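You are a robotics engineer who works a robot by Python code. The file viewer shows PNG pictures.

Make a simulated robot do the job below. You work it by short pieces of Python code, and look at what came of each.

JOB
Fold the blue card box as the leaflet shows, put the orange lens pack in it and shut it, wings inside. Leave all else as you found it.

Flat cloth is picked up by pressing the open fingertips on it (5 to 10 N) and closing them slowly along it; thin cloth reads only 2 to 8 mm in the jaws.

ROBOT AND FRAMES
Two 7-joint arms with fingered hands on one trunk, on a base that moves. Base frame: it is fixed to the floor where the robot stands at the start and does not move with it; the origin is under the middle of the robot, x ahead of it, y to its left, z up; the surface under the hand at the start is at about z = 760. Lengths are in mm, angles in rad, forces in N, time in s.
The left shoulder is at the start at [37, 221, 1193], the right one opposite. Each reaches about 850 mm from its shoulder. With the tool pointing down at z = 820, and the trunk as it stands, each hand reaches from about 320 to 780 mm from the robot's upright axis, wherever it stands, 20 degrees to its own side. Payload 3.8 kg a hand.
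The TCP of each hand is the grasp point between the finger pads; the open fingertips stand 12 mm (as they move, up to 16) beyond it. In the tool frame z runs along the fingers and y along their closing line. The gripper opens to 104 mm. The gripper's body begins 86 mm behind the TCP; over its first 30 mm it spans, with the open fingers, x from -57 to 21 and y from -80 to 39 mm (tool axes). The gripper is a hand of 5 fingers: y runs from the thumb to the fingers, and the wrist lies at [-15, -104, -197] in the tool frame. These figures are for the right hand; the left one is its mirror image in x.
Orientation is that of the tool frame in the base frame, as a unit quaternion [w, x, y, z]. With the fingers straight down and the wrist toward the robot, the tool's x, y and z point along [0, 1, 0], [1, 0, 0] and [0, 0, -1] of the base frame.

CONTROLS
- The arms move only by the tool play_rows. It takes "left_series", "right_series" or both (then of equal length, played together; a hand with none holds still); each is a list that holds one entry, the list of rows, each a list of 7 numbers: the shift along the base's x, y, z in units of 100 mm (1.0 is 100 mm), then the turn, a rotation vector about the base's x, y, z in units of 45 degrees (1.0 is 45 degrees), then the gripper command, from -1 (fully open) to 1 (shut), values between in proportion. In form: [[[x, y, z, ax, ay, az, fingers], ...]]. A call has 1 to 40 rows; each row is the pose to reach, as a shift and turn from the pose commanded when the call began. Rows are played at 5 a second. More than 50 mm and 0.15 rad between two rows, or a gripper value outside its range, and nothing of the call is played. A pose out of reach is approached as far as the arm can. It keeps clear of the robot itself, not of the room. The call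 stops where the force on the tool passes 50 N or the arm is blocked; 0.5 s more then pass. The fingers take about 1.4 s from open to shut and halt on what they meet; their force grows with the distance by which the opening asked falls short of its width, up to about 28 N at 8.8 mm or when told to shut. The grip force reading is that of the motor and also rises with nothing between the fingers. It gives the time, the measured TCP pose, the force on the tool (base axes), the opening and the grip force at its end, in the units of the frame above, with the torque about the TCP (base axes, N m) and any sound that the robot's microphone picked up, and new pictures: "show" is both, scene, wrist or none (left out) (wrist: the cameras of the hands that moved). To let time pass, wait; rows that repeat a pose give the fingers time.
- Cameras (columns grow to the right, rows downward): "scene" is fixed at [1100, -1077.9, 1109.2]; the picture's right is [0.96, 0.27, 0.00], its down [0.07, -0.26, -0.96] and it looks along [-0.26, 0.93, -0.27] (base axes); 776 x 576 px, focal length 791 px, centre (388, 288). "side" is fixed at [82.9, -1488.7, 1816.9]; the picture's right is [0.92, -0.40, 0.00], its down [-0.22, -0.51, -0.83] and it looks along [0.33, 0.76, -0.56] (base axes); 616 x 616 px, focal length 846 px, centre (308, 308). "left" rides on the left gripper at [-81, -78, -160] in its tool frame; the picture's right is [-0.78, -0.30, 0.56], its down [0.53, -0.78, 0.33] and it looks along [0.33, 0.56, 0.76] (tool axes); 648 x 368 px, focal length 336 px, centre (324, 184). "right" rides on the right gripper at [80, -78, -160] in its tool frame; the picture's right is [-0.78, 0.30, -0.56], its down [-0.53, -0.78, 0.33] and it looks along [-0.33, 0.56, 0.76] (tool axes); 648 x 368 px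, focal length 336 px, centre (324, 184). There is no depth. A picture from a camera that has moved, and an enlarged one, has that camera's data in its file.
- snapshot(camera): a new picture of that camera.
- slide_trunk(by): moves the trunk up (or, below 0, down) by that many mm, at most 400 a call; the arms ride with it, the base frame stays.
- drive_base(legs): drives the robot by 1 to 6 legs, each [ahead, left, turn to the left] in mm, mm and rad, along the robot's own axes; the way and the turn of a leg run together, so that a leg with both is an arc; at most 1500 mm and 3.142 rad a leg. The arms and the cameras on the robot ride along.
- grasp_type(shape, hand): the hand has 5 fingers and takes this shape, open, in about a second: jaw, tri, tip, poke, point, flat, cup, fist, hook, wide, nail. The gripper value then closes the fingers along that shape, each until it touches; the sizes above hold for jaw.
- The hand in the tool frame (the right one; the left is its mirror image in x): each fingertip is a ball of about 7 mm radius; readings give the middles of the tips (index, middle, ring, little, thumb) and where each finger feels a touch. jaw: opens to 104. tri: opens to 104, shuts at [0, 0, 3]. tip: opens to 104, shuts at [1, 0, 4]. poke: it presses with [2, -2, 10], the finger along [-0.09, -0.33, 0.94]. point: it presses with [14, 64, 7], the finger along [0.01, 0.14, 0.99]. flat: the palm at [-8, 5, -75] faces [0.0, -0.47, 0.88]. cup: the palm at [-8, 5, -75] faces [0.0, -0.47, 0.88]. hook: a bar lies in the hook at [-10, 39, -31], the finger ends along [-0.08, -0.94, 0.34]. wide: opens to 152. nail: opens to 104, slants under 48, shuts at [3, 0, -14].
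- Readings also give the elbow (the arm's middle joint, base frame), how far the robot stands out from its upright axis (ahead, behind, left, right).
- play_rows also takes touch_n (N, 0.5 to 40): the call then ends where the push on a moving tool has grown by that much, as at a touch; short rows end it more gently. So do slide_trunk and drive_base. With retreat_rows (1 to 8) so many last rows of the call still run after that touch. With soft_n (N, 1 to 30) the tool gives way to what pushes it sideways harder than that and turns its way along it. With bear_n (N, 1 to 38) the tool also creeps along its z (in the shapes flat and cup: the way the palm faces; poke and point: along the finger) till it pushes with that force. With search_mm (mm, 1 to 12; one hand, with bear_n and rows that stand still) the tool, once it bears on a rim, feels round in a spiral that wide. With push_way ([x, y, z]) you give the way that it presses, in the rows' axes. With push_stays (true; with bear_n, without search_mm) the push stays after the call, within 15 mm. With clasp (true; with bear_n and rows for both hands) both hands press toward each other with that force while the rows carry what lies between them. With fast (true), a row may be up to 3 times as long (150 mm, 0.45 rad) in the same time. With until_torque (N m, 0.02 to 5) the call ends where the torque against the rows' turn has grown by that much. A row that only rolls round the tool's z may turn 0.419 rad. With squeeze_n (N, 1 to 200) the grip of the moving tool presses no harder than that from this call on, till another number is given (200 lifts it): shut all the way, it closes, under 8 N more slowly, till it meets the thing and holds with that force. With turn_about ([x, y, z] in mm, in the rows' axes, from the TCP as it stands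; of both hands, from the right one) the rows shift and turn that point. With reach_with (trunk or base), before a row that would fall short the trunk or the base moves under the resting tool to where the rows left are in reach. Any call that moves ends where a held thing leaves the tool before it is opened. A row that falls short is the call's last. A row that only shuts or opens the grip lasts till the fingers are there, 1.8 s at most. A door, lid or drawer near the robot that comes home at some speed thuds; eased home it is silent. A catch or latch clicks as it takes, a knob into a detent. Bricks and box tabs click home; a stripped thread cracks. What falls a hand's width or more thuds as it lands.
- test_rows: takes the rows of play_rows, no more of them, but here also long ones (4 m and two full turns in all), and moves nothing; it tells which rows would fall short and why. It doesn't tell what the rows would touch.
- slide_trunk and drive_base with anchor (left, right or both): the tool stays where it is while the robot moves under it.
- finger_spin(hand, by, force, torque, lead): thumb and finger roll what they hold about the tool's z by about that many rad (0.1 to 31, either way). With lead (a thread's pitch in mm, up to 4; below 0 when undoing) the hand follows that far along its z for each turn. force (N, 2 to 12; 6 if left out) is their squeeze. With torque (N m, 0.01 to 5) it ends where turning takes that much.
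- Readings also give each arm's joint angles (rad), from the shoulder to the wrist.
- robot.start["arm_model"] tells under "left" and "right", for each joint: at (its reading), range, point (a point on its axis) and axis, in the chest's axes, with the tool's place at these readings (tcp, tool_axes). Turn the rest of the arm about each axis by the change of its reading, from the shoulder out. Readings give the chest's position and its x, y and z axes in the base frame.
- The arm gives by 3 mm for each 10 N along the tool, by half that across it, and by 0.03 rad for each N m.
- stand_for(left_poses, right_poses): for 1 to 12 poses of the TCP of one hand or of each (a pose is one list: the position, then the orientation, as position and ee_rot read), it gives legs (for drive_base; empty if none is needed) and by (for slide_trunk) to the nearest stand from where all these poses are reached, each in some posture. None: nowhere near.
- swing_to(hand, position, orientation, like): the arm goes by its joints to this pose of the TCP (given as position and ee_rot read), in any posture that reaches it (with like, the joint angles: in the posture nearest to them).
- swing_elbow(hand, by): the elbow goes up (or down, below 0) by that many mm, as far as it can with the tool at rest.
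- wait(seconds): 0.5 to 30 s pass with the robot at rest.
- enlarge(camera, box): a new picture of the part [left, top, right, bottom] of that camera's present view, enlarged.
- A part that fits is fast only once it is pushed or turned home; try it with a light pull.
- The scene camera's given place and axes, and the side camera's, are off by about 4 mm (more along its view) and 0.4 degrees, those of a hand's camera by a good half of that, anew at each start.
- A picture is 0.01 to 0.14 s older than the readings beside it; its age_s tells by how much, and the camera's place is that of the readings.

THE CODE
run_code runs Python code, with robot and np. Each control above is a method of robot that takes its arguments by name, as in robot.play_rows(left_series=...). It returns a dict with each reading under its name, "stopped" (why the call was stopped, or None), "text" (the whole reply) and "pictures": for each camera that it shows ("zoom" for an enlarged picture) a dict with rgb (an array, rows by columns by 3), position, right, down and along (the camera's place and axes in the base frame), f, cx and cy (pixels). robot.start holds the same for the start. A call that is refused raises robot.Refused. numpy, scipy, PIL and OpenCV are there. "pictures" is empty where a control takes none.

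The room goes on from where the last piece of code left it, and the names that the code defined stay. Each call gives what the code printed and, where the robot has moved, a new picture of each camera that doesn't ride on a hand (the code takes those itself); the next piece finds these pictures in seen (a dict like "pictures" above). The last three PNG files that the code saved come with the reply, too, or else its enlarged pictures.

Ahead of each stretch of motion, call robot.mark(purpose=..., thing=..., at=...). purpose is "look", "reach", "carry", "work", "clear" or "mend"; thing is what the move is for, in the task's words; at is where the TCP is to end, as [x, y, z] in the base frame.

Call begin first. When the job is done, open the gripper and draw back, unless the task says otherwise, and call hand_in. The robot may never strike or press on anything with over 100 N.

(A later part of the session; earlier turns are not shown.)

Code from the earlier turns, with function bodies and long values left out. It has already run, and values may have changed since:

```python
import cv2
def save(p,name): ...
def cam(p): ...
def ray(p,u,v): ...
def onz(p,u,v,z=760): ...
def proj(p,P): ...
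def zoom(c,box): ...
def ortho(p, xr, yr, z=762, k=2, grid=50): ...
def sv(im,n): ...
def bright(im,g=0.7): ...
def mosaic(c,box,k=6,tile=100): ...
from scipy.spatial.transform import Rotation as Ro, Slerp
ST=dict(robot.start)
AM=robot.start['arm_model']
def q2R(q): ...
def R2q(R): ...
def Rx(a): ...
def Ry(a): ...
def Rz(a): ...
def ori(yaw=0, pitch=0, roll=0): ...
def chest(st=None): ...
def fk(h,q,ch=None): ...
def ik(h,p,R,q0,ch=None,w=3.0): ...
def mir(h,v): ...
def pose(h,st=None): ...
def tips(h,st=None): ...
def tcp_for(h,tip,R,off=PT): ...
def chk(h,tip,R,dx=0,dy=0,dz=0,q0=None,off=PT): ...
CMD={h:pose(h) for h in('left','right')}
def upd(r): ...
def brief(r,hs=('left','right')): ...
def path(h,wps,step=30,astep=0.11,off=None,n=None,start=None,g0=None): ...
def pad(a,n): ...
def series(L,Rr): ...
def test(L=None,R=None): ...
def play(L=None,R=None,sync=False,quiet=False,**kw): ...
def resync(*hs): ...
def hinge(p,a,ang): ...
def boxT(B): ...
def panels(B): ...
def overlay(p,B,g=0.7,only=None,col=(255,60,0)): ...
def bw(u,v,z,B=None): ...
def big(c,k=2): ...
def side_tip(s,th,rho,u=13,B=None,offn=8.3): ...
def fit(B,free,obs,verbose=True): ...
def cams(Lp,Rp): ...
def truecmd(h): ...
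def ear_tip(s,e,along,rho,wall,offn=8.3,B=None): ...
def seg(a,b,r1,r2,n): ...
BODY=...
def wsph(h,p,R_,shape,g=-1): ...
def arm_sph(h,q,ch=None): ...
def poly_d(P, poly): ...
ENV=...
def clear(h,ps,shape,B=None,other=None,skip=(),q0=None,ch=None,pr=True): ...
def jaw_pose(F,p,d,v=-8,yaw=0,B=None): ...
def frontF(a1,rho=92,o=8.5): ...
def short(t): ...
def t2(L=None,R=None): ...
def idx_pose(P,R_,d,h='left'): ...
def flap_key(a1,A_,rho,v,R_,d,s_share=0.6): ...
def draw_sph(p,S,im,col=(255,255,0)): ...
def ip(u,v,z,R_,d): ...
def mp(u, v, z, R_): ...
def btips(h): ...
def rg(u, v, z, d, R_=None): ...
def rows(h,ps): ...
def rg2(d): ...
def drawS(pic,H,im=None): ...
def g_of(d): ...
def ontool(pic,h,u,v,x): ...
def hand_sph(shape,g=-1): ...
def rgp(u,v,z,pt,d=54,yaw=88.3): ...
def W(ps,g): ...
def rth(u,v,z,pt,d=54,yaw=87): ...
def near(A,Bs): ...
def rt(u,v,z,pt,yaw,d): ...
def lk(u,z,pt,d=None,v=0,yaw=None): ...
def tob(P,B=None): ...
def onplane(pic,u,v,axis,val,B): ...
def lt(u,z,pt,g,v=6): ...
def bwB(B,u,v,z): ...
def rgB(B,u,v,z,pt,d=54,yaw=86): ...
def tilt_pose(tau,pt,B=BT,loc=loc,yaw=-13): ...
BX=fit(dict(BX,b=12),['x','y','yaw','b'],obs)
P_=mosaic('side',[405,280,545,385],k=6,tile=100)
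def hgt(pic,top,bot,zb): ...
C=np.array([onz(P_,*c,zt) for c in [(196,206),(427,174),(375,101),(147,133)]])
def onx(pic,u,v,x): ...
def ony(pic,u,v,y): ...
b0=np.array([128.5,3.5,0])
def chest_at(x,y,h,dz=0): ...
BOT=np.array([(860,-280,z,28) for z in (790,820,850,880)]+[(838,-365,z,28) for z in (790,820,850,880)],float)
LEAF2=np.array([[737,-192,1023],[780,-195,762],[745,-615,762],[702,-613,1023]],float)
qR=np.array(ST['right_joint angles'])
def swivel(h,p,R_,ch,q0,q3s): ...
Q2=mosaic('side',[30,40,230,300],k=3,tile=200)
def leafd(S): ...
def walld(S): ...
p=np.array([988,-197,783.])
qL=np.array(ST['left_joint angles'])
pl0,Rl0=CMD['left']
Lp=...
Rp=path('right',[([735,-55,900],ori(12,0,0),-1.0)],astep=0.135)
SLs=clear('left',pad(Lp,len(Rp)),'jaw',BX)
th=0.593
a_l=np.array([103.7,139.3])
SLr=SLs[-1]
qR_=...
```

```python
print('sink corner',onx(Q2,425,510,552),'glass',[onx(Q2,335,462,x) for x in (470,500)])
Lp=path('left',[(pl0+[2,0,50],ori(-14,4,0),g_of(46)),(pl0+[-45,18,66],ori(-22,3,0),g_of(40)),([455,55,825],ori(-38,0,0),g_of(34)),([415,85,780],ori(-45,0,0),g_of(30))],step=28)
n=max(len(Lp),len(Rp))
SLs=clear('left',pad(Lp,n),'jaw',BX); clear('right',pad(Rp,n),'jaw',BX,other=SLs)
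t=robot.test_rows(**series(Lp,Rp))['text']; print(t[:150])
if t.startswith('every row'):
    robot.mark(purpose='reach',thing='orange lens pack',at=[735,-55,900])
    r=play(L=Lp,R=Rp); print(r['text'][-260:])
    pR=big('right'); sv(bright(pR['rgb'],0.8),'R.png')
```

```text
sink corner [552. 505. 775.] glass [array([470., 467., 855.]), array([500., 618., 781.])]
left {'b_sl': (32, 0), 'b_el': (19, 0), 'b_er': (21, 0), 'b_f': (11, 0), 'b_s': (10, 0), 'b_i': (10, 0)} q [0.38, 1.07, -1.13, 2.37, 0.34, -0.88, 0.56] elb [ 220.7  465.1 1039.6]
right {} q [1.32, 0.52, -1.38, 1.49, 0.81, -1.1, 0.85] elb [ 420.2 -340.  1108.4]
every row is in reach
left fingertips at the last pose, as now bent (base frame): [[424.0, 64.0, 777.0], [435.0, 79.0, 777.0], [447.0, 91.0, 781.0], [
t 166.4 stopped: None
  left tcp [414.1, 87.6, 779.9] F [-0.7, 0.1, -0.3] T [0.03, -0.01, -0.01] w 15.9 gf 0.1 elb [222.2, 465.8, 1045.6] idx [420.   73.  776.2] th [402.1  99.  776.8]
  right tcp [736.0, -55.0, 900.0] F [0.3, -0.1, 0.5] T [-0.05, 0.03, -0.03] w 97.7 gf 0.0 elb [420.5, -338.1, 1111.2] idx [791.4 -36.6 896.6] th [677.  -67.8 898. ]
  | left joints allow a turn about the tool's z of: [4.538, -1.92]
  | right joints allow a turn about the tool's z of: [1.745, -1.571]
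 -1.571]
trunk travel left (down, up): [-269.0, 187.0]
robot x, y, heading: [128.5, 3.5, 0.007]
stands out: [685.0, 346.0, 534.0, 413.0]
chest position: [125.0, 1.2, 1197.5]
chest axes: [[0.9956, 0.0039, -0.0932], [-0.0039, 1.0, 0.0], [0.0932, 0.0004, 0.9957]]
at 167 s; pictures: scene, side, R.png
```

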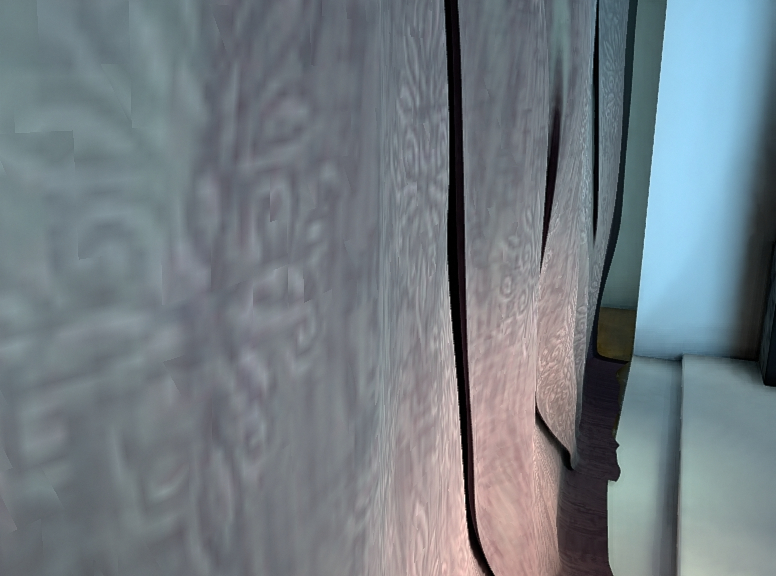

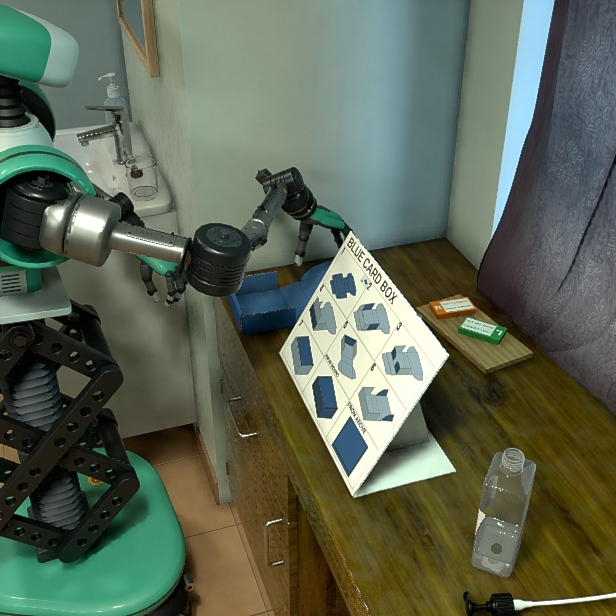

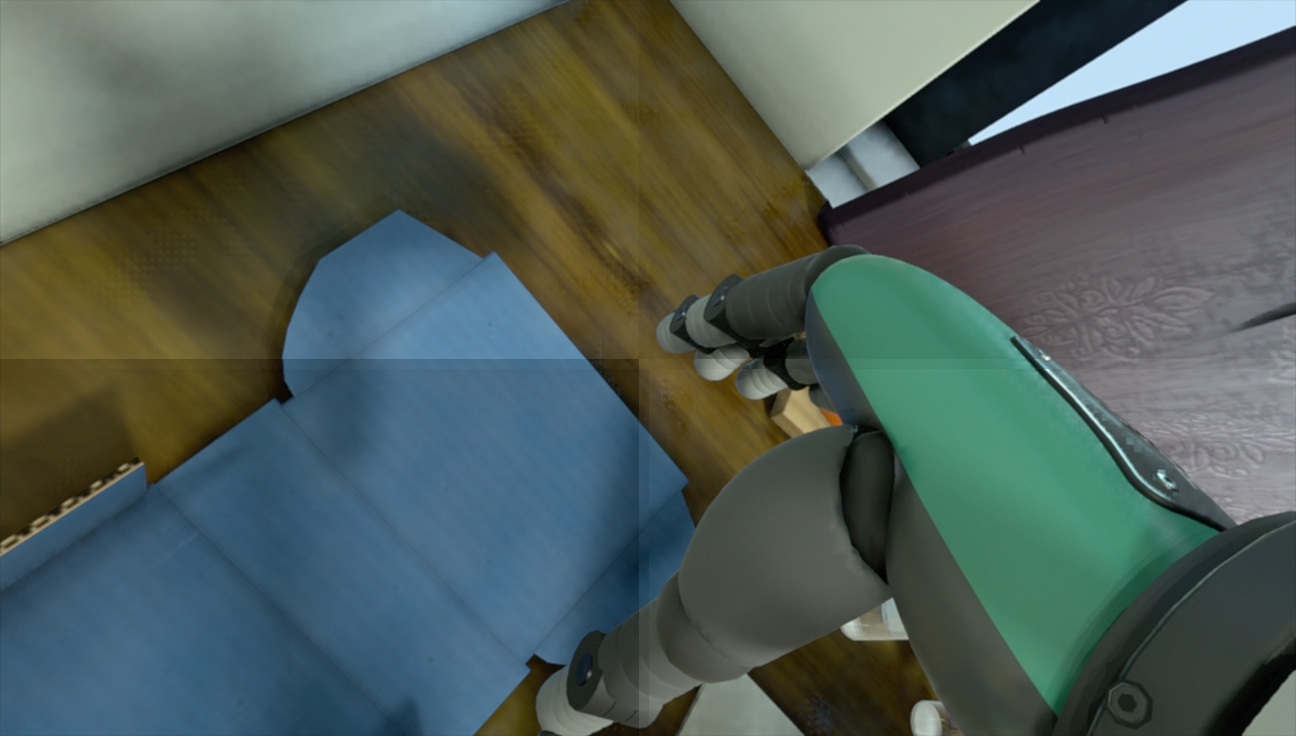

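```python
robot.mark(purpose='reach',thing='orange lens pack',at=[735,-55,900])
r=upd(robot.drive_base(legs=[[103.7,139.3,0.593]],anchor='right')); brief(r); resync(); print(r['text'][-300:]); print(ST['right_joint angles'])
pR=big('right'); sv(bright(pR['rgb'],0.8),'R.png')
```

```text
t 174.1 stopped: stopped in leg 1: the robot was blocked (the scanner: something stands in the base's way); the commanded pose is now the measured one
  left tcp [397.3, 336.9, 779.7] F [0.1, 0.3, -1.1] T [-0.04, -0.04, 0.0] w 16.9 gf 0.0 elb [49.3, 587.4, 1042.5] idx [409.3 326.6 776.1] th [381.4 341.5 776.5]
  right tcp [736.4, -49.8, 899.7] F [0.2, -0.1, -0.4] T [-0.01, -0.01, 0.0] w 97.1 gf 0.1 elb [437.1, -317.9, 1211.3] idx [791.7 -31.3 896.2] th [677.4 -62.8 897.8]
  | stops so far: 1
  | stopped in leg 1: the robot was blocked (the scanner: something stands in the base's way); the commanded pose is now the measured one
83.0, 534.0, 578.0]
chest position: [180.9, 127.2, 1196.5]
chest axes: [[0.8833, 0.459, -0.0947], [-0.4611, 0.8873, 0.0001], [0.0841, 0.0436, 0.9955]]
stops so far: 1
stopped in leg 1: the robot was blocked (the scanner: something stands in the base's way); the commanded pose is now the measured one
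[1.121, 1.763, -1.384, 2.197, 0.86, -0.817, 1.049]
at 175 s; pictures: scene, side, R.png
```

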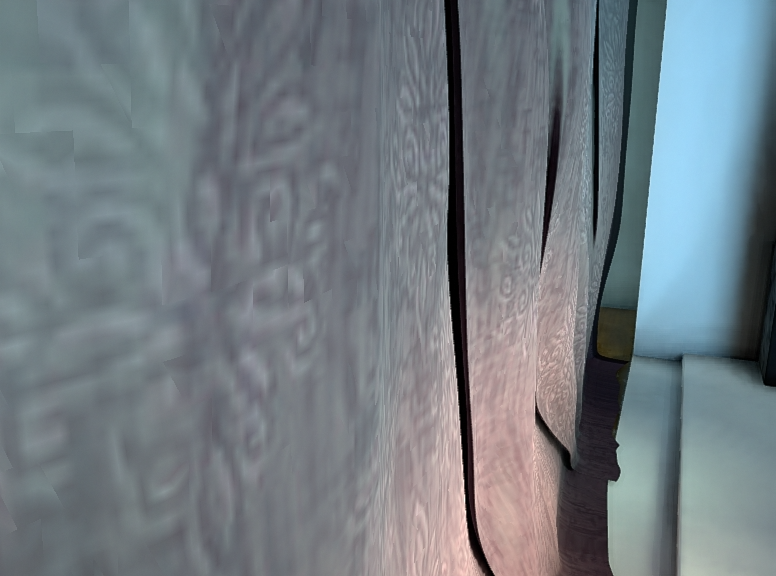

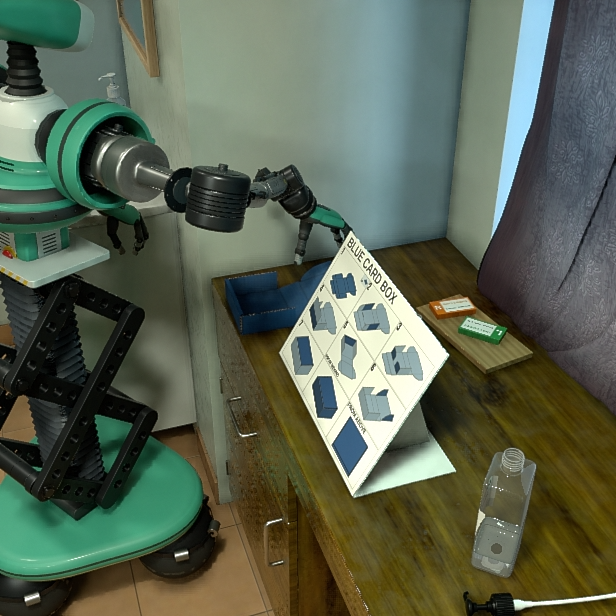

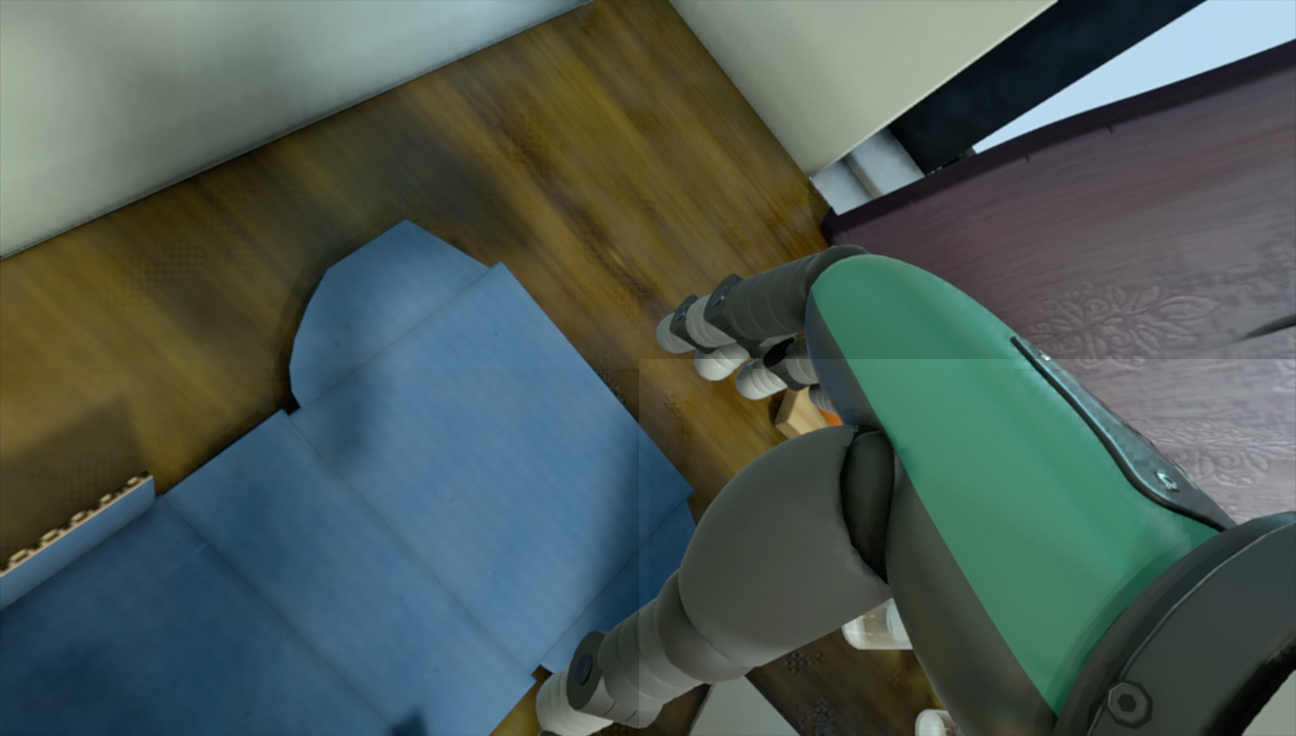

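```python
print(r['text'][-520:-280])
cpn,cRn=chest(); qR=np.array(ST['right_joint angles'])
p=np.array([988,-197,783.])
for dz,(yaw,pt,rl) in [(-30,(-20,0,-15)),(-60,(-20,0,-15)),(-60,(-20,0,-20)),(-80,(-22,0,-20)),(-50,(-16,0,-20)),(-40,(-16,0,-15)),(-60,(-20,2,-15))]:
    ch=(cpn+[0,0,dz],cRn); R_=ori(yaw,pt,rl); print('R',dz,yaw,pt,rl,end=': ')
    for q,e in swivel('right',p,R_,ch,np.array([1.0,0.8,-0.2,0.5,0.4,-0.9,0.6]),(-0.6,-1.2,-1.5,-1.8)):
        S=np.r_[wsph('right',p,R_,'jaw',-1),arm_sph('right',q,ch)]; print('(q4 %.2f e %.0f leaf %d)'%(q[3],e,leafd(S)),end=' ')
    print()
```

```text
]
right_joint angles: [1.121, 1.763, -1.384, 2.197, 0.86, -0.817, 1.049]
right_elbow: [437.1, -317.9, 1211.3]
trunk travel left (down, up): [-268.0, 189.0]
robot x, y, heading: [181.6, 134.3, 0.482]
stands out: [482.0, 383.0, 534.0, 578.0]

R -30 -20 0 -15: (q4 0.44 e 0 leaf 35) (q4 0.44 e 0 leaf 31) (q4 0.44 e 0 leaf 31) (q4 0.44 e 0 leaf 33) 
R -60 -20 0 -15: (q4 0.61 e 0 leaf 24) (q4 0.61 e 0 leaf 19) (q4 0.61 e 0 leaf 19) (q4 0.61 e 0 leaf 21) 
R -60 -20 0 -20: (q4 0.52 e 0 leaf 40) (q4 0.52 e 0 leaf 36) (q4 0.52 e 0 leaf 36) (q4 0.52 e 0 leaf 39) 
R -80 -22 0 -20: (q4 0.56 e 0 leaf 37) (q4 0.56 e 0 leaf 32) (q4 0.56 e 0 leaf 33) (q4 0.56 e 0 leaf 35) 
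R -50 -16 0 -20: (q4 0.56 e 0 leaf 34) (q4 0.56 e 0 leaf 29) (q4 0.56 e 0 leaf 29) (q4 0.56 e 0 leaf 31) 
R -40 -16 0 -15: (q4 0.58 e 0 leaf 21) (q4 0.58 e 0 leaf 16) (q4 0.58 e 0 leaf 16) (q4 0.58 e 0 leaf 19) 
R -60 -20 2 -15: (q4 0.69 e 0 leaf 19) (q4 0.69 e 0 leaf 13) (q4 0.69 e 0 leaf 13) (q4 0.69 e 0 leaf 15)
at 175 s; pictures: none, as the robot has not moved
```

```python
RG=ori(-19,0,-18)
Rp=path('right',[([850,-65,890],ori(-6,0,-7),-1.),([935,-120,872],ori(-16,0,-15),-1.),([978,-183,848],RG,-1.)],step=28)
fin=[(np.array([987,-196,z]),RG,-1.) for z in (825,805,790,783)]
def chk(ps,h='right',ch=None,q=None,g=None):
    q=np.array(ST[h+'_joint angles']) if q is None else q
    for i,(p_,R_,g_) in enumerate(ps):
        q,e=ik(h,p_,R_,q,ch); S=np.r_[wsph(h,p_,R_,'jaw',g_),arm_sph(h,q,ch)]
        print(i,p_.round(0),'leaf',round(leafd(S)),'wall',round(walld(S)),'bot',near(S,BOT)[0],'e',round(e),'q',q.round(1),'elb',fk(h,q,ch)[2][3].round(0))
    return q
chk(Rp+fin,ch=(cpn+[0,0,-35],cRn)); t2(None,Rp+fin)
print(robot.test_rows(**series(None,Rp+fin))['text'][:600])
```

```text
0 [765. -51. 898.] leaf 86 wall 101 bot 165 e 0 q [ 1.2  1.7 -1.3  2.1  0.9 -1.   1. ] elb [ 449. -313. 1169.]
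1 [792. -54. 896.] leaf 88 wall 89 bot 155 e 0 q [ 1.2  1.6 -1.3  2.   0.9 -1.1  1. ] elb [ 470. -301. 1157.]
2 [819. -58. 894.] leaf 93 wall 79 bot 147 e 0 q [ 1.2  1.5 -1.3  1.9  0.9 -1.1  1.1] elb [ 490. -288. 1146.]
3 [844. -64. 891.] leaf 98 wall 71 bot 142 e 0 q [ 1.2  1.4 -1.3  1.8  0.8 -1.2  1.1] elb [ 507. -274. 1136.]
4 [868. -71. 887.] leaf 87 wall 66 bot 138 e 0 q [ 1.2  1.4 -1.3  1.7  0.8 -1.2  1.1] elb [ 523. -259. 1127.]
5 [892. -85. 883.] leaf 77 wall 68 bot 134 e 0 q [ 1.2  1.3 -1.3  1.6  0.8 -1.2  1. ] elb [ 536. -244. 1121.]
6 [ 915. -101.  878.] leaf 69 wall 74 bot 130 e 0 q [ 1.3  1.2 -1.3  1.4  0.8 -1.2  1. ] elb [ 547. -229. 1115.]
7 [ 934. -119.  872.] leaf 60 wall 81 bot 127 e 0 q [ 1.3  1.1 -1.3  1.3  0.8 -1.2  0.9] elb [ 558. -213. 1110.]
8 [ 951. -138.  865.] leaf 51 wall 95 bot 127 e 0 q [ 1.3  1.1 -1.3  1.1  0.8 -1.2  0.9] elb [ 565. -201. 1107.]
9 [ 966. -159.  857.] leaf 43 wall 112 bot 111 e 0 q [ 1.3  1.  -1.3  1.   0.8 -1.2  0.8] elb [ 571. -189. 1103.]
10 [ 978. -183.  848.] leaf 35 wall 131 bot 96 e 0 q [ 1.3  1.  -1.3  0.8  0.8 -1.1  0.8] elb [ 578. -174. 1099.]
11 [ 987 -196  825] leaf 29 wall 143 bot 89 e 0 q [ 1.3  0.9 -1.3  0.7  0.8 -1.   0.7] elb [ 584. -154. 1089.]
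12 [ 987 -196  805] leaf 29 wall 143 bot 90 e 0 q [ 1.3  0.9 -1.3  0.6  0.8 -0.9  0.7] elb [ 586. -142. 1081.]
13 [ 987 -196  790] leaf 33 wall 143 bot 89 e 0 q [ 1.2  0.8 -1.3  0.5  0.8 -0.9  0.7] elb [ 587. -131. 1074.]
14 [ 987 -196  783] leaf 36 wall 143 bot 89 e 0 q [ 1.2  0.8 -1.3  0.5  0.8 -0.9  0.7] elb [ 588. -124. 1071.]
right hand would fall short: row 14, 15 (row 14: the arm is stretched; short by 5.0 mm and 0.0 rad; the last pose is in reach with the trunk moved by -100.0 mm; with reach_with the robot looks for a p
right hand would fall short: row 14, 15 (row 14: the arm is stretched; short by 5.0 mm and 0.0 rad; the last pose is in reach with the trunk moved by -100.0 mm; with reach_with the robot looks for a place from which the rows are in reach)
right fingertips at the last pose, as now bent (base frame): [[1043.0, -211.0, 779.0], [1039.0, -227.0, 783.0], [1035.0, -242.0, 792.0], [1029.0, -249.0, 815.0], [930.0, -178.0, 782.0]]
at 177 s; pictures: scene, side
```

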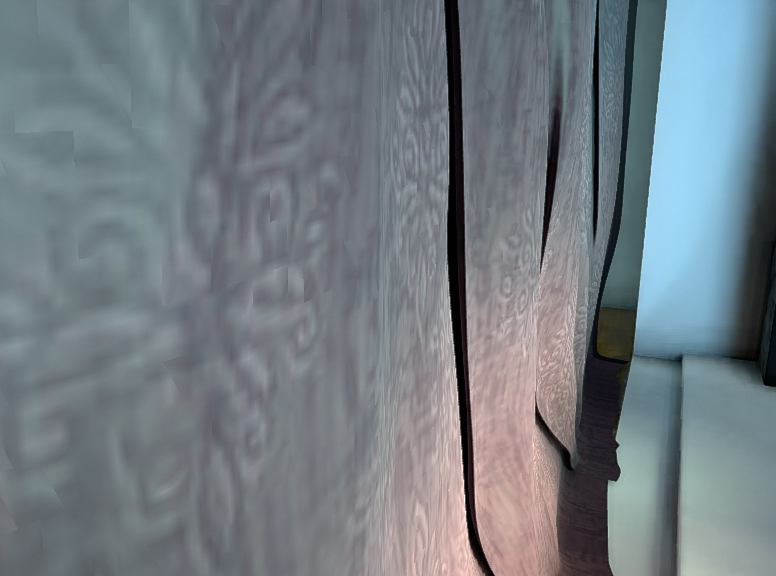

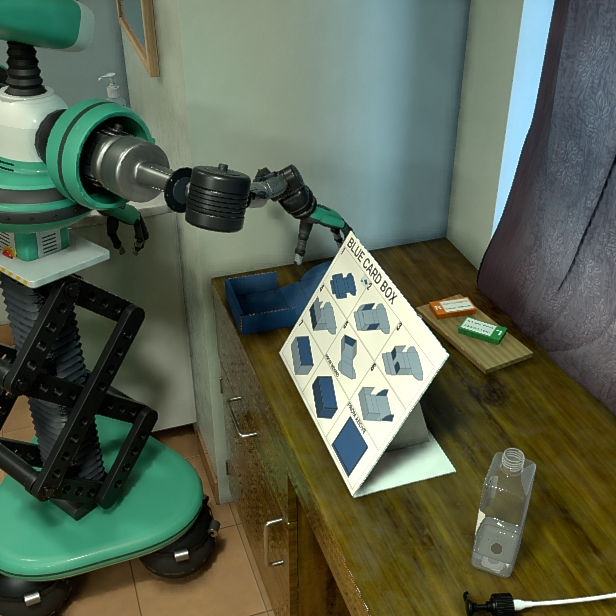

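```python
robot.mark(purpose='reach',thing='orange lens pack',at=[978,-183,848])
r=play(R=Rp); print(ST['right_joint angles'])
S=np.r_[wsph('right',*pose('right'),'jaw',-1),arm_sph('right',np.array(ST['right_joint angles']))]; print('leaf',leafd(S))
pR=big('right'); im=bright(pR['rgb'],0.8).copy(); cv2.polylines(im,[np.round(proj(pR,C)).astype(np.int32)],True,(0,255,255),1); sv(im,'R.png')
pS=mosaic('side',[300,180,520,360],k=4,tile=140); sv(pS['rgb'],'S.png')
```

```text
t 179.5 stopped: None
  left tcp [397.4, 336.9, 779.8] F [-0.3, -0.2, 0.9] T [-0.02, -0.04, 0.0] w 16.9 gf 0.0 elb [49.2, 585.3, 1042.3] idx [409.4 326.6 776.2] th [381.5 341.5 776.6]
  right tcp [977.6, -183.2, 848.7] F [-0.3, -0.9, 0.2] T [0.01, 0.02, 0.0] w 97.1 gf 0.1 elb [580.4, -161.1, 1122.3] idx [1034.1 -197.1  843.2] th [ 920.1 -164.5  847.2]
  | right joints allow a turn about the tool's z of: [0.524, -0.698]
  | stops so far: 1
[1.25, 0.941, -1.309, 0.747, 0.777, -1.026, 0.763]
leaf 47.66929609273603
at 182 s; pictures: scene, side, R.png, S.png
```

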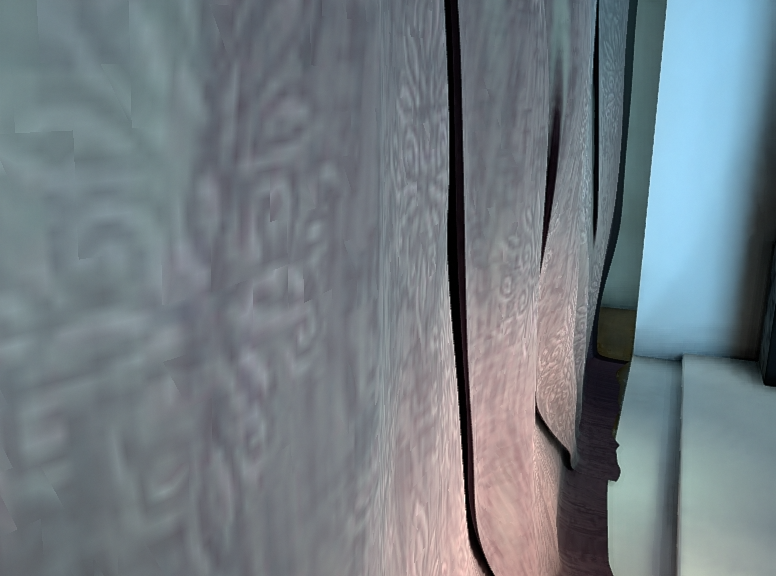

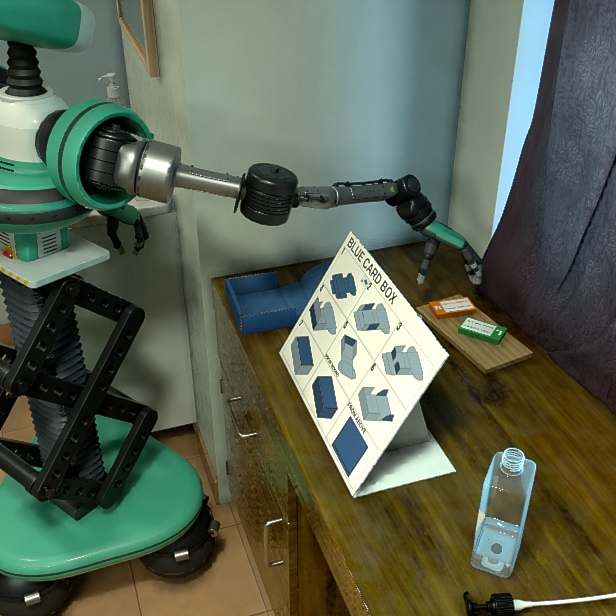

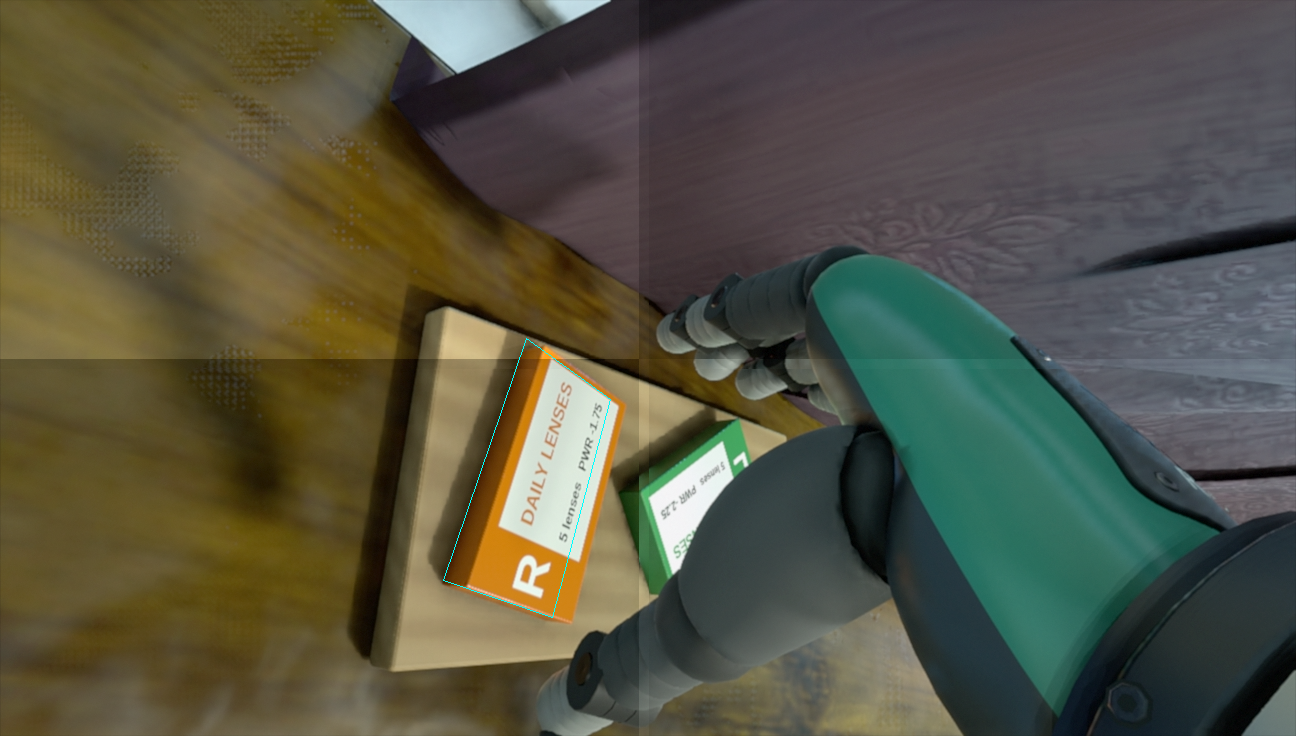

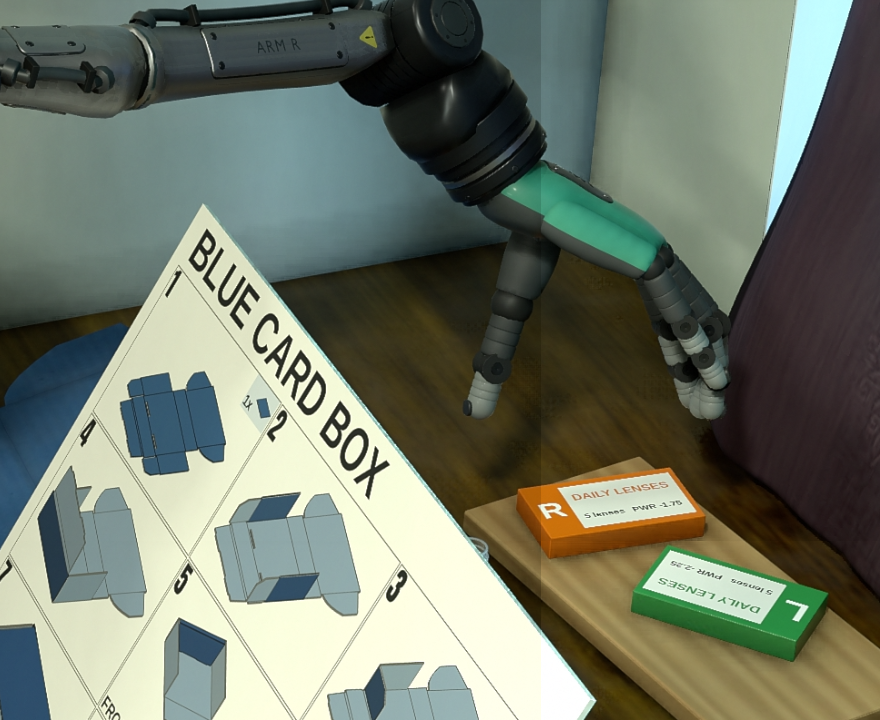

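```python
def tri(obs):
    A=np.zeros((3,3));b=np.zeros(3)
    for pic,u,v,w in obs:
        o,d=ray(pic,u,v); M=(np.eye(3)-np.outer(d,d))*w; A+=M;b+=M@o
    return np.linalg.solve(A,b)
cr=[(571,622),(625,404),(541,347),(466,586)]; cs=[(196,206),(427,174),(375,101),(147,133)]
T_=np.array([tri([(pR,*a,4),(P_,*b,1)]) for a,b in zip(cr,cs)]); print(T_.round(1),T_.mean(0))
for z in (785,787,789):
    C2=np.array([onz(pR,*c,z) for c in cr]); print(z,C2.mean(0).round(1),[np.linalg.norm(C2[i]-C2[(i+1)%4]).round(1) for i in range(4)],np.degrees(np.arctan2(*(C2[1]-C2[0]+C2[2]-C2[3])[1::-1])).round(1))
print('side cam check',proj(pS,tips('right')[4]),proj(pS,tips('right')[1]))
print('right cam check',[proj(pR,t).round(0) for t in tips('right')[[0,1,4]]])
print('board top/bottom',tri([(pR,392,669,4),(P_,68,167,1)]),tri([(pR,447,308,4),(P_,330,86,1)]),onz(pR,372,660,760.5))
```

```text
[[ 938.7 -221.8  789.3]
 [1025.8 -236.6  789.3]
 [1033.7 -187.9  788.9]
 [ 946.6 -173.8  789.3]] [ 986.2 -205.   789.2]
785 [ 987.5 -209.   785. ] [np.float64(90.4), np.float64(50.9), np.float64(89.7), np.float64(49.8)] -9.2
787 [ 987.  -207.2  787. ] [np.float64(89.5), np.float64(50.4), np.float64(88.8), np.float64(49.3)] -9.2
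789 [ 986.6 -205.4  789. ] [np.float64(88.5), np.float64(49.8), np.float64(87.8), np.float64(48.8)] -9.2
side cam check [478.7 400.6] [701.3 398.4]
right cam check [array([671., 329.]), array([710., 354.]), array([557., 714.])]
board top/bottom [ 920.6 -163.3  774.5] [1038.1 -154.3  775.1] [ 922.  -164.6  760.5]
at 182 s; pictures: none, as the robot has not moved
```

```python
RG=ori(-19,2,-17)
fin=[(np.array([982,-193,805.]),ori(-19,1,-17.5),-1.),(np.array([986.5,-202,800.]),RG,-1.),(np.array([987,-203,792.]),RG,-1.),(np.array([987,-203,786.]),RG,-1.)]
cpn,cRn=chest()
chk([(pose('right')[0]+[0,0,-42],pose('right')[1],-1.)]+fin,ch=(cpn+[0,0,-42],cRn))
for g in (-1,g_of(104)):
    H=wsph('right',*fin[-1][:2],'jaw',g); n0=len(BODY)
    print(np.round([fin[-1][0]+RG@t for t in np.array([[6,59,3],[-11,59,4],[-28,60,0],[0,-60,2]])],1).tolist()) if g==-1 else None
C2=np.array([onz(pR,*c,788) for c in cr]); print(C2.round(1))
H=wsph('right',*fin[-1][:2],'jaw',-1); print('gap to pack',np.sort(poly_d(H[:,:3]*[1,1,0]+[0,0,788],C2)[H[:,2]<797]-H[H[:,2]<797,3])[:4].round(1))
```

```text
0 [ 978. -183.  807.] leaf 27 wall 131 bot 96 e 0 q [ 1.3  0.9 -1.3  0.7  0.8 -1.   0.8] elb [ 580. -159. 1078.]
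1 [ 982. -193.  805.] leaf 20 wall 141 bot 89 e 0 q [ 1.2  0.9 -1.3  0.7  0.8 -1.   0.8] elb [ 579. -162. 1077.]
2 [ 986. -202.  800.] leaf 15 wall 151 bot 84 e 0 q [ 1.2  0.9 -1.3  0.7  0.8 -0.9  0.7] elb [ 579. -161. 1074.]
3 [ 987. -203.  792.] leaf 16 wall 152 bot 82 e 0 q [ 1.2  0.9 -1.3  0.6  0.8 -0.9  0.7] elb [ 580. -155. 1071.]
4 [ 987. -203.  786.] leaf 18 wall 152 bot 80 e 0 q [ 1.2  0.9 -1.3  0.6  0.8 -0.9  0.7] elb [ 580. -152. 1068.]
[[1044.6, -217.1, 783.3], [1039.3, -232.7, 787.4], [1035.2, -247.3, 796.2], [930.0, -184.6, 782.1]]
[[ 939.1 -223.4  788. ]
 [1026.8 -238.2  788. ]
 [1034.3 -188.7  788. ]
 [ 947.  -175.   788. ]]
gap to pack [3.9 4.2 5.3 5.3]
at 182 s; pictures: none, as the robot has not moved
```

```python
import inspect
pr_=big('right',2); sv(bright(pr_['rgb']),'r.png')
ps_=big('side',2); sv(bright(ps_['rgb']),'s.png')
print(CMD['right'][0], cpn, cRn)
for p in fin: print(p[0].round(1),p[2])
```

```text
[ 978. -183.  848.] [ 180.6  128.2 1195.4] [[ 0.9 -0.5  0.1]
 [ 0.5  0.9  0. ]
 [-0.1  0.   1. ]]
[ 982. -193.  805.] -1.0
[ 986.5 -202.   800. ] -1.0
[ 987. -203.  792.] -1.0
[ 987. -203.  786.] -1.0
at 186 s; pictures: r.png, s.png
```

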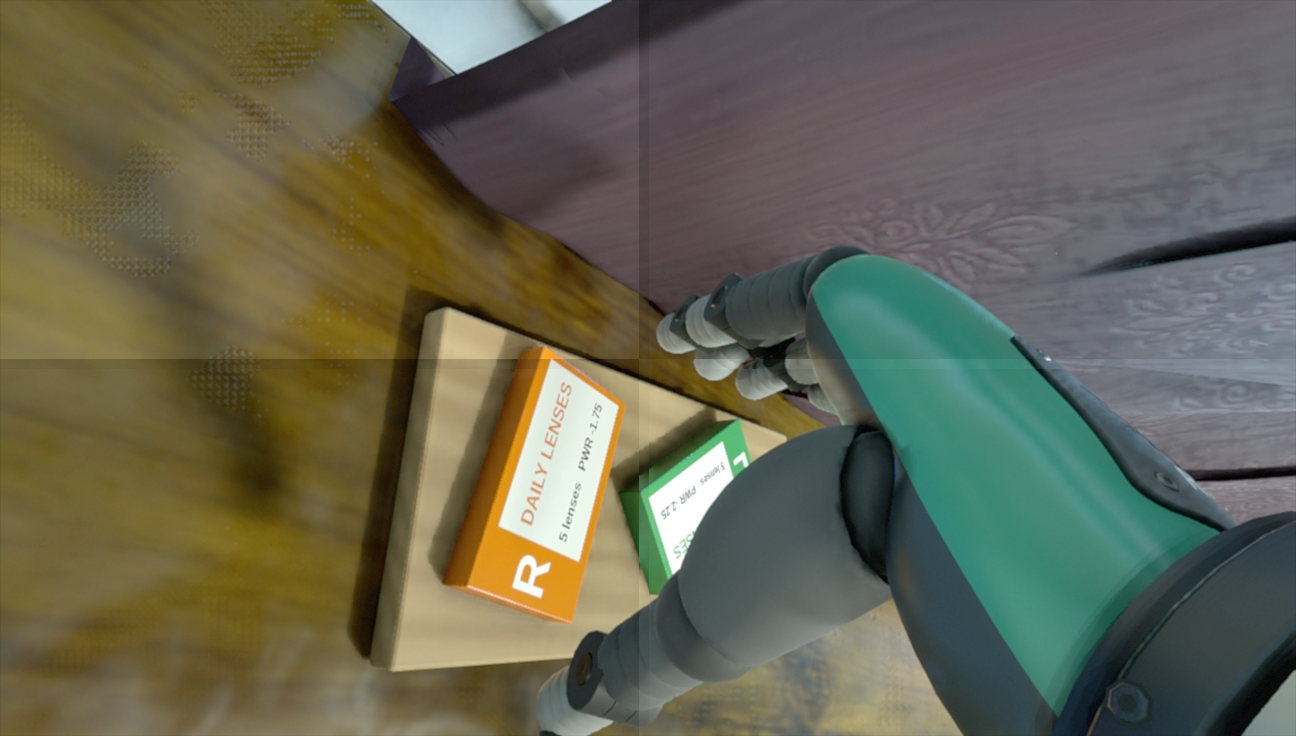

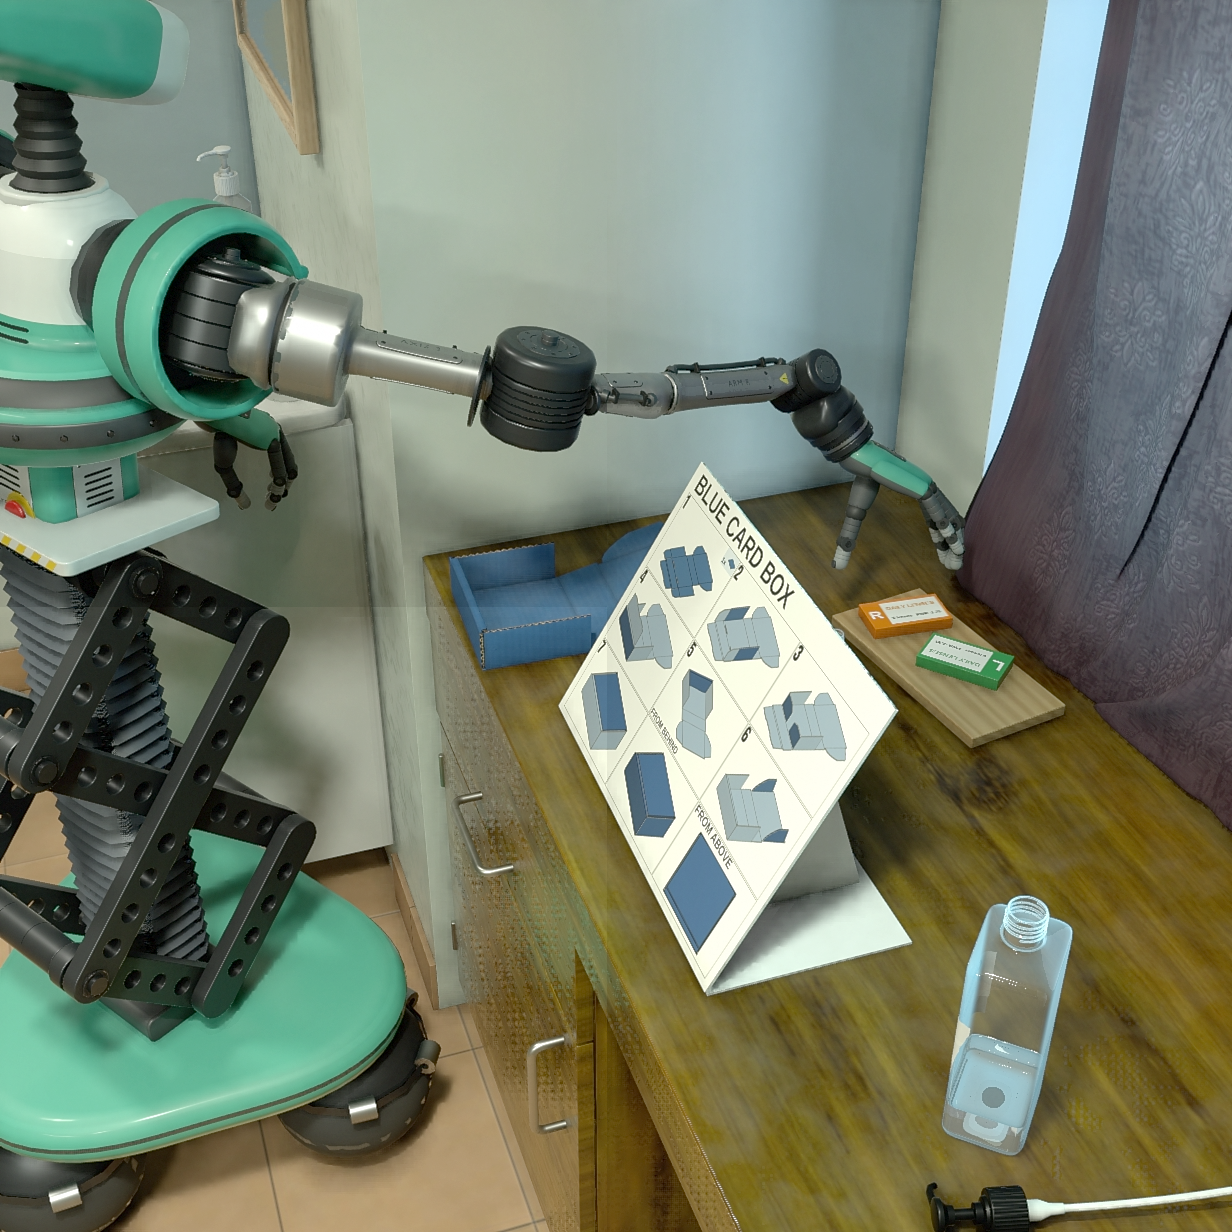

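```python
m=mosaic('side',[275,300,440,490],k=6); sv(m['rgb'],'leaf.png')
import itertools
q0=np.array(ST['right_joint angles'])
res=[]
for yaw,pit,rol,dz in itertools.product([-15,-19,-23],[0,4,8],[-14,-18,-22],[0,-12,-24]):
    R_=ori(yaw,pit,rol); p_=np.array([987,-203,786.]); ch=(cpn+[0,0,dz],cRn)
    q,e=ik('right',p_,R_,q0,ch); S=np.r_[wsph('right',p_,R_,'jaw',-1),arm_sph('right',q,ch)]
    res.append((yaw,pit,rol,dz,round(leafd(S)),round(e,1),q[3].round(2)))
for r in res:
    if r[5]<4 and r[4]>18: print(r)
```

```text
(-15, 0, -14, 0, 28, np.float64(0.4), np.float64(0.34))
(-15, 0, -14, -12, 19, np.float64(0.1), np.float64(0.46))
(-15, 0, -18, 0, 44, np.float64(1.0), np.float64(0.25))
(-15, 0, -18, -12, 33, np.float64(0.2), np.float64(0.4))
(-15, 0, -18, -24, 25, np.float64(0.1), np.float64(0.49))
(-15, 0, -22, 0, 56, np.float64(3.1), np.float64(0.21))
(-15, 0, -22, -12, 50, np.float64(0.6), np.float64(0.29))
(-15, 0, -22, -24, 40, np.float64(0.2), np.float64(0.42))
(-15, 4, -18, 0, 23, np.float64(0.1), np.float64(0.54))
(-15, 4, -22, 0, 36, np.float64(0.1), np.float64(0.48))
(-15, 4, -22, -12, 29, np.float64(0.1), np.float64(0.56))
(-15, 4, -22, -24, 24, np.float64(0.0), np.float64(0.63))
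(-15, 8, -22, 0, 24, np.float64(0.0), np.float64(0.64))
(-15, 8, -22, -12, 20, np.float64(0.0), np.float64(0.7))
(-19, 0, -14, 0, 41, np.float64(1.5), np.float64(0.23))
(-19, 0, -14, -12, 30, np.float64(0.3), np.float64(0.37))
(-19, 0, -14, -24, 22, np.float64(0.1), np.float64(0.47))
(-19, 0, -18, -12, 49, np.float64(1.1), np.float64(0.25))
(-19, 0, -18, -24, 38, np.float64(0.2), np.float64(0.38))
(-19, 0, -22, -12, 61, np.float64(3.9), np.float64(0.21))
(-19, 0, -22, -24, 58, np.float64(1.1), np.float64(0.24))
(-19, 4, -14, 0, 20, np.float64(0.1), np.float64(0.52))
(-19, 4, -18, 0, 34, np.float64(0.1), np.float64(0.45))
(-19, 4, -18, -12, 27, np.float64(0.1), np.float64(0.54))
(-19, 4, -18, -24, 22, np.float64(0.0), np.float64(0.61))
(-19, 4, -22, 0, 51, np.float64(0.3), np.float64(0.34))
(-19, 4, -22, -12, 42, np.float64(0.1), np.float64(0.46))
(-19, 4, -22, -24, 35, np.float64(0.1), np.float64(0.54))
(-19, 8, -18, 0, 23, np.float64(0.0), np.float64(0.62))
(-19, 8, -22, 0, 35, np.float64(0.0), np.float64(0.56))
(-19, 8, -22, -12, 30, np.float64(0.0), np.float64(0.63))
(-19, 8, -22, -24, 25, np.float64(0.0), np.float64(0.69))
(-23, 0, -14, -12, 45, np.float64(1.3), np.float64(0.24))
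(-23, 0, -14, -24, 34, np.float64(0.2), np.float64(0.37))
(-23, 0, -18, -24, 55, np.float64(1.7), np.float64(0.23))
(-23, 4, -14, 0, 31, np.float64(0.1), np.float64(0.44))
(-23, 4, -14, -12, 24, np.float64(0.1), np.float64(0.53))
(-23, 4, -14, -24, 19, np.float64(0.0), np.float64(0.6))
(-23, 4, -18, 0, 50, np.float64(0.4), np.float64(0.3))
(-23, 4, -18, -12, 40, np.float64(0.1), np.float64(0.44))
(-23, 4, -18, -24, 33, np.float64(0.1), np.float64(0.52))
(-23, 4, -22, 0, 66, np.float64(3.4), np.float64(0.21))
(-23, 4, -22, -12, 61, np.float64(0.6), np.float64(0.28))
(-23, 4, -22, -24, 50, np.float64(0.1), np.float64(0.42))
(-23, 8, -14, 0, 21, np.float64(0.0), np.float64(0.61))
(-23, 8, -18, 0, 33, np.float64(0.0), np.float64(0.55))
(-23, 8, -18, -12, 28, np.float64(0.0), np.float64(0.62))
(-23, 8, -18, -24, 23, np.float64(0.0), np.float64(0.68))
(-23, 8, -22, 0, 49, np.float64(0.1), np.float64(0.45))
(-23, 8, -22, -12, 41, np.float64(0.0), np.float64(0.54))
(-23, 8, -22, -24, 36, np.float64(0.0), np.float64(0.61))
at 188 s; pictures: leaf.png
```

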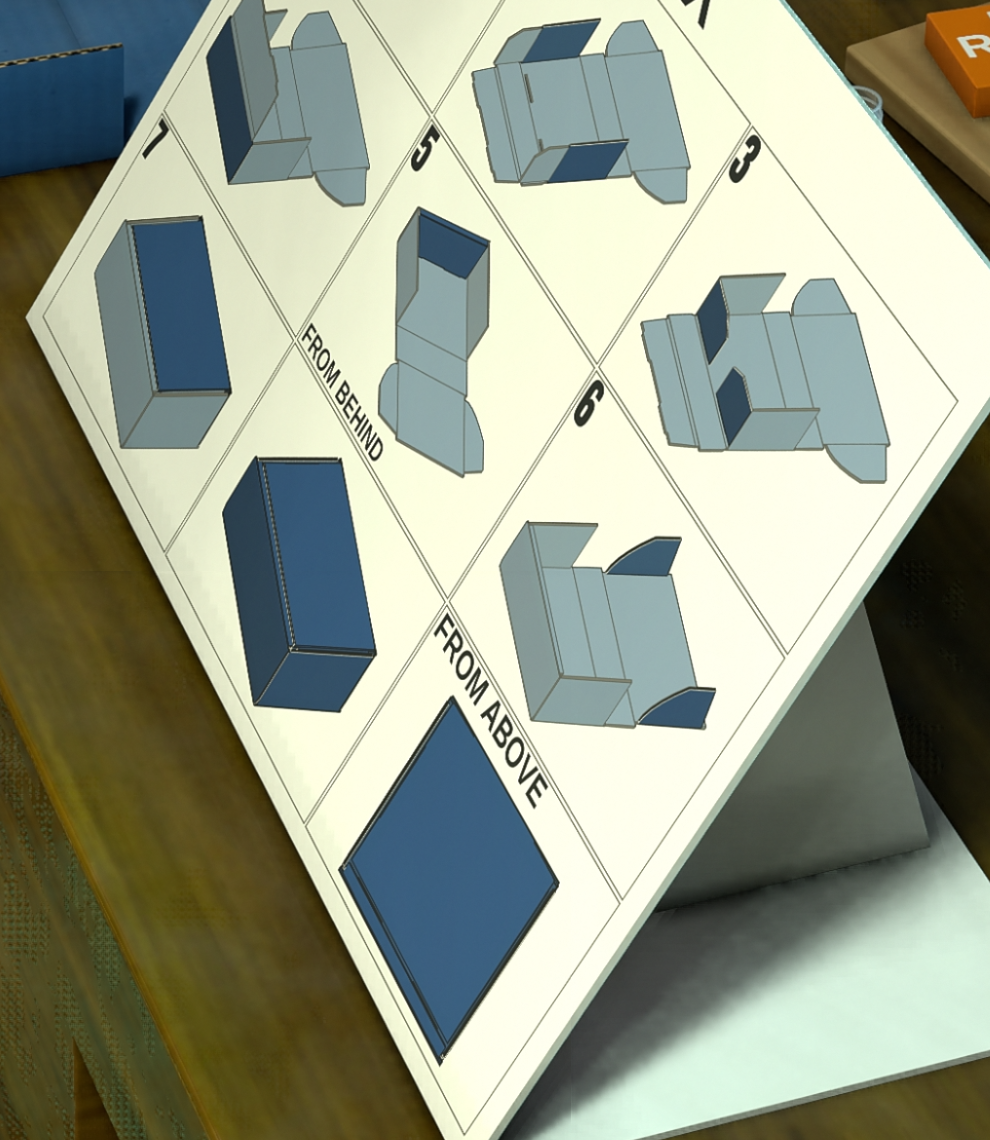

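```python
def grasp_path(yaw,pit,rol,dz=0):
    R_=ori(yaw,pit,rol)
    # midpoint of thumb and index tips when closed on pack -> pack centre (slightly left), height 783
    ti=np.array([6,51.5,4.]);tt=np.array([0,-51.5,2.5])
    mid=np.array([987.0,-203.5,783.3])
    p_=mid-R_@((ti+tt)/2)
    return p_,R_,(p_+R_@ti).round(1),(p_+R_@tt).round(1)
for o in [(-19,3,-18),(-17,3,-20),(-17,3,-18),(-19,4,-20),(-17,4,-21),(-15,3,-20),(-15,4,-22)]:
    p_,R_,a,b=grasp_path(*o)
    ps=path('right',[(p_+[-1,3,18],R_),(p_,R_)],step=15)
    t=robot.test_rows(**series(None,ps))['text']
    q,e=ik('right',p_,R_,q0); S=np.r_[wsph('right',p_,R_,'jaw',-1),arm_sph('right',q)]
    print(o,p_.round(1),a,b,'leaf',round(leafd(S)),'q4',q[3].round(2)); print('   ',short(t)[:400])
```

```text
(-19, 3, -18) [ 986.2 -205.2  787.3] [1036.8 -217.   784.2] [ 937.2 -190.   782.4] leaf 35 q4 0.41
    every row is in reach
(-17, 3, -20) [ 986.3 -205.1  787.4] [1037.2 -215.2  784.1] [ 936.8 -191.8  782.5] leaf 36 q4 0.42
    every row is in reach
(-17, 3, -18) [ 986.3 -205.2  787.3] [1037.2 -215.2  784.2] [ 936.8 -191.8  782.4] leaf 29 q4 0.46
    every row is in reach
(-19, 4, -20) [ 986.2 -205.   787.4] [1036.9 -216.7  784.9] [ 937.1 -190.3  781.7] leaf 39 q4 0.43
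    every row is in reach
(-17, 4, -21) [ 986.3 -205.   787.4] [1037.3 -214.9  784.9] [ 936.7 -192.1  781.7] leaf 36 q4 0.47
    every row is in reach
(-15, 3, -20) [ 986.4 -205.1  787.4] [1037.6 -213.5  784.1] [ 936.4 -193.5  782.5] leaf 30 q4 0.48
    every row is in reach
(-15, 4, -22) [ 986.4 -205.   787.4] [1037.7 -213.1  784.8] [ 936.3 -193.9  781.8] leaf 33 q4 0.5
    every row is in reach
at 191 s; pictures: scene, side
```

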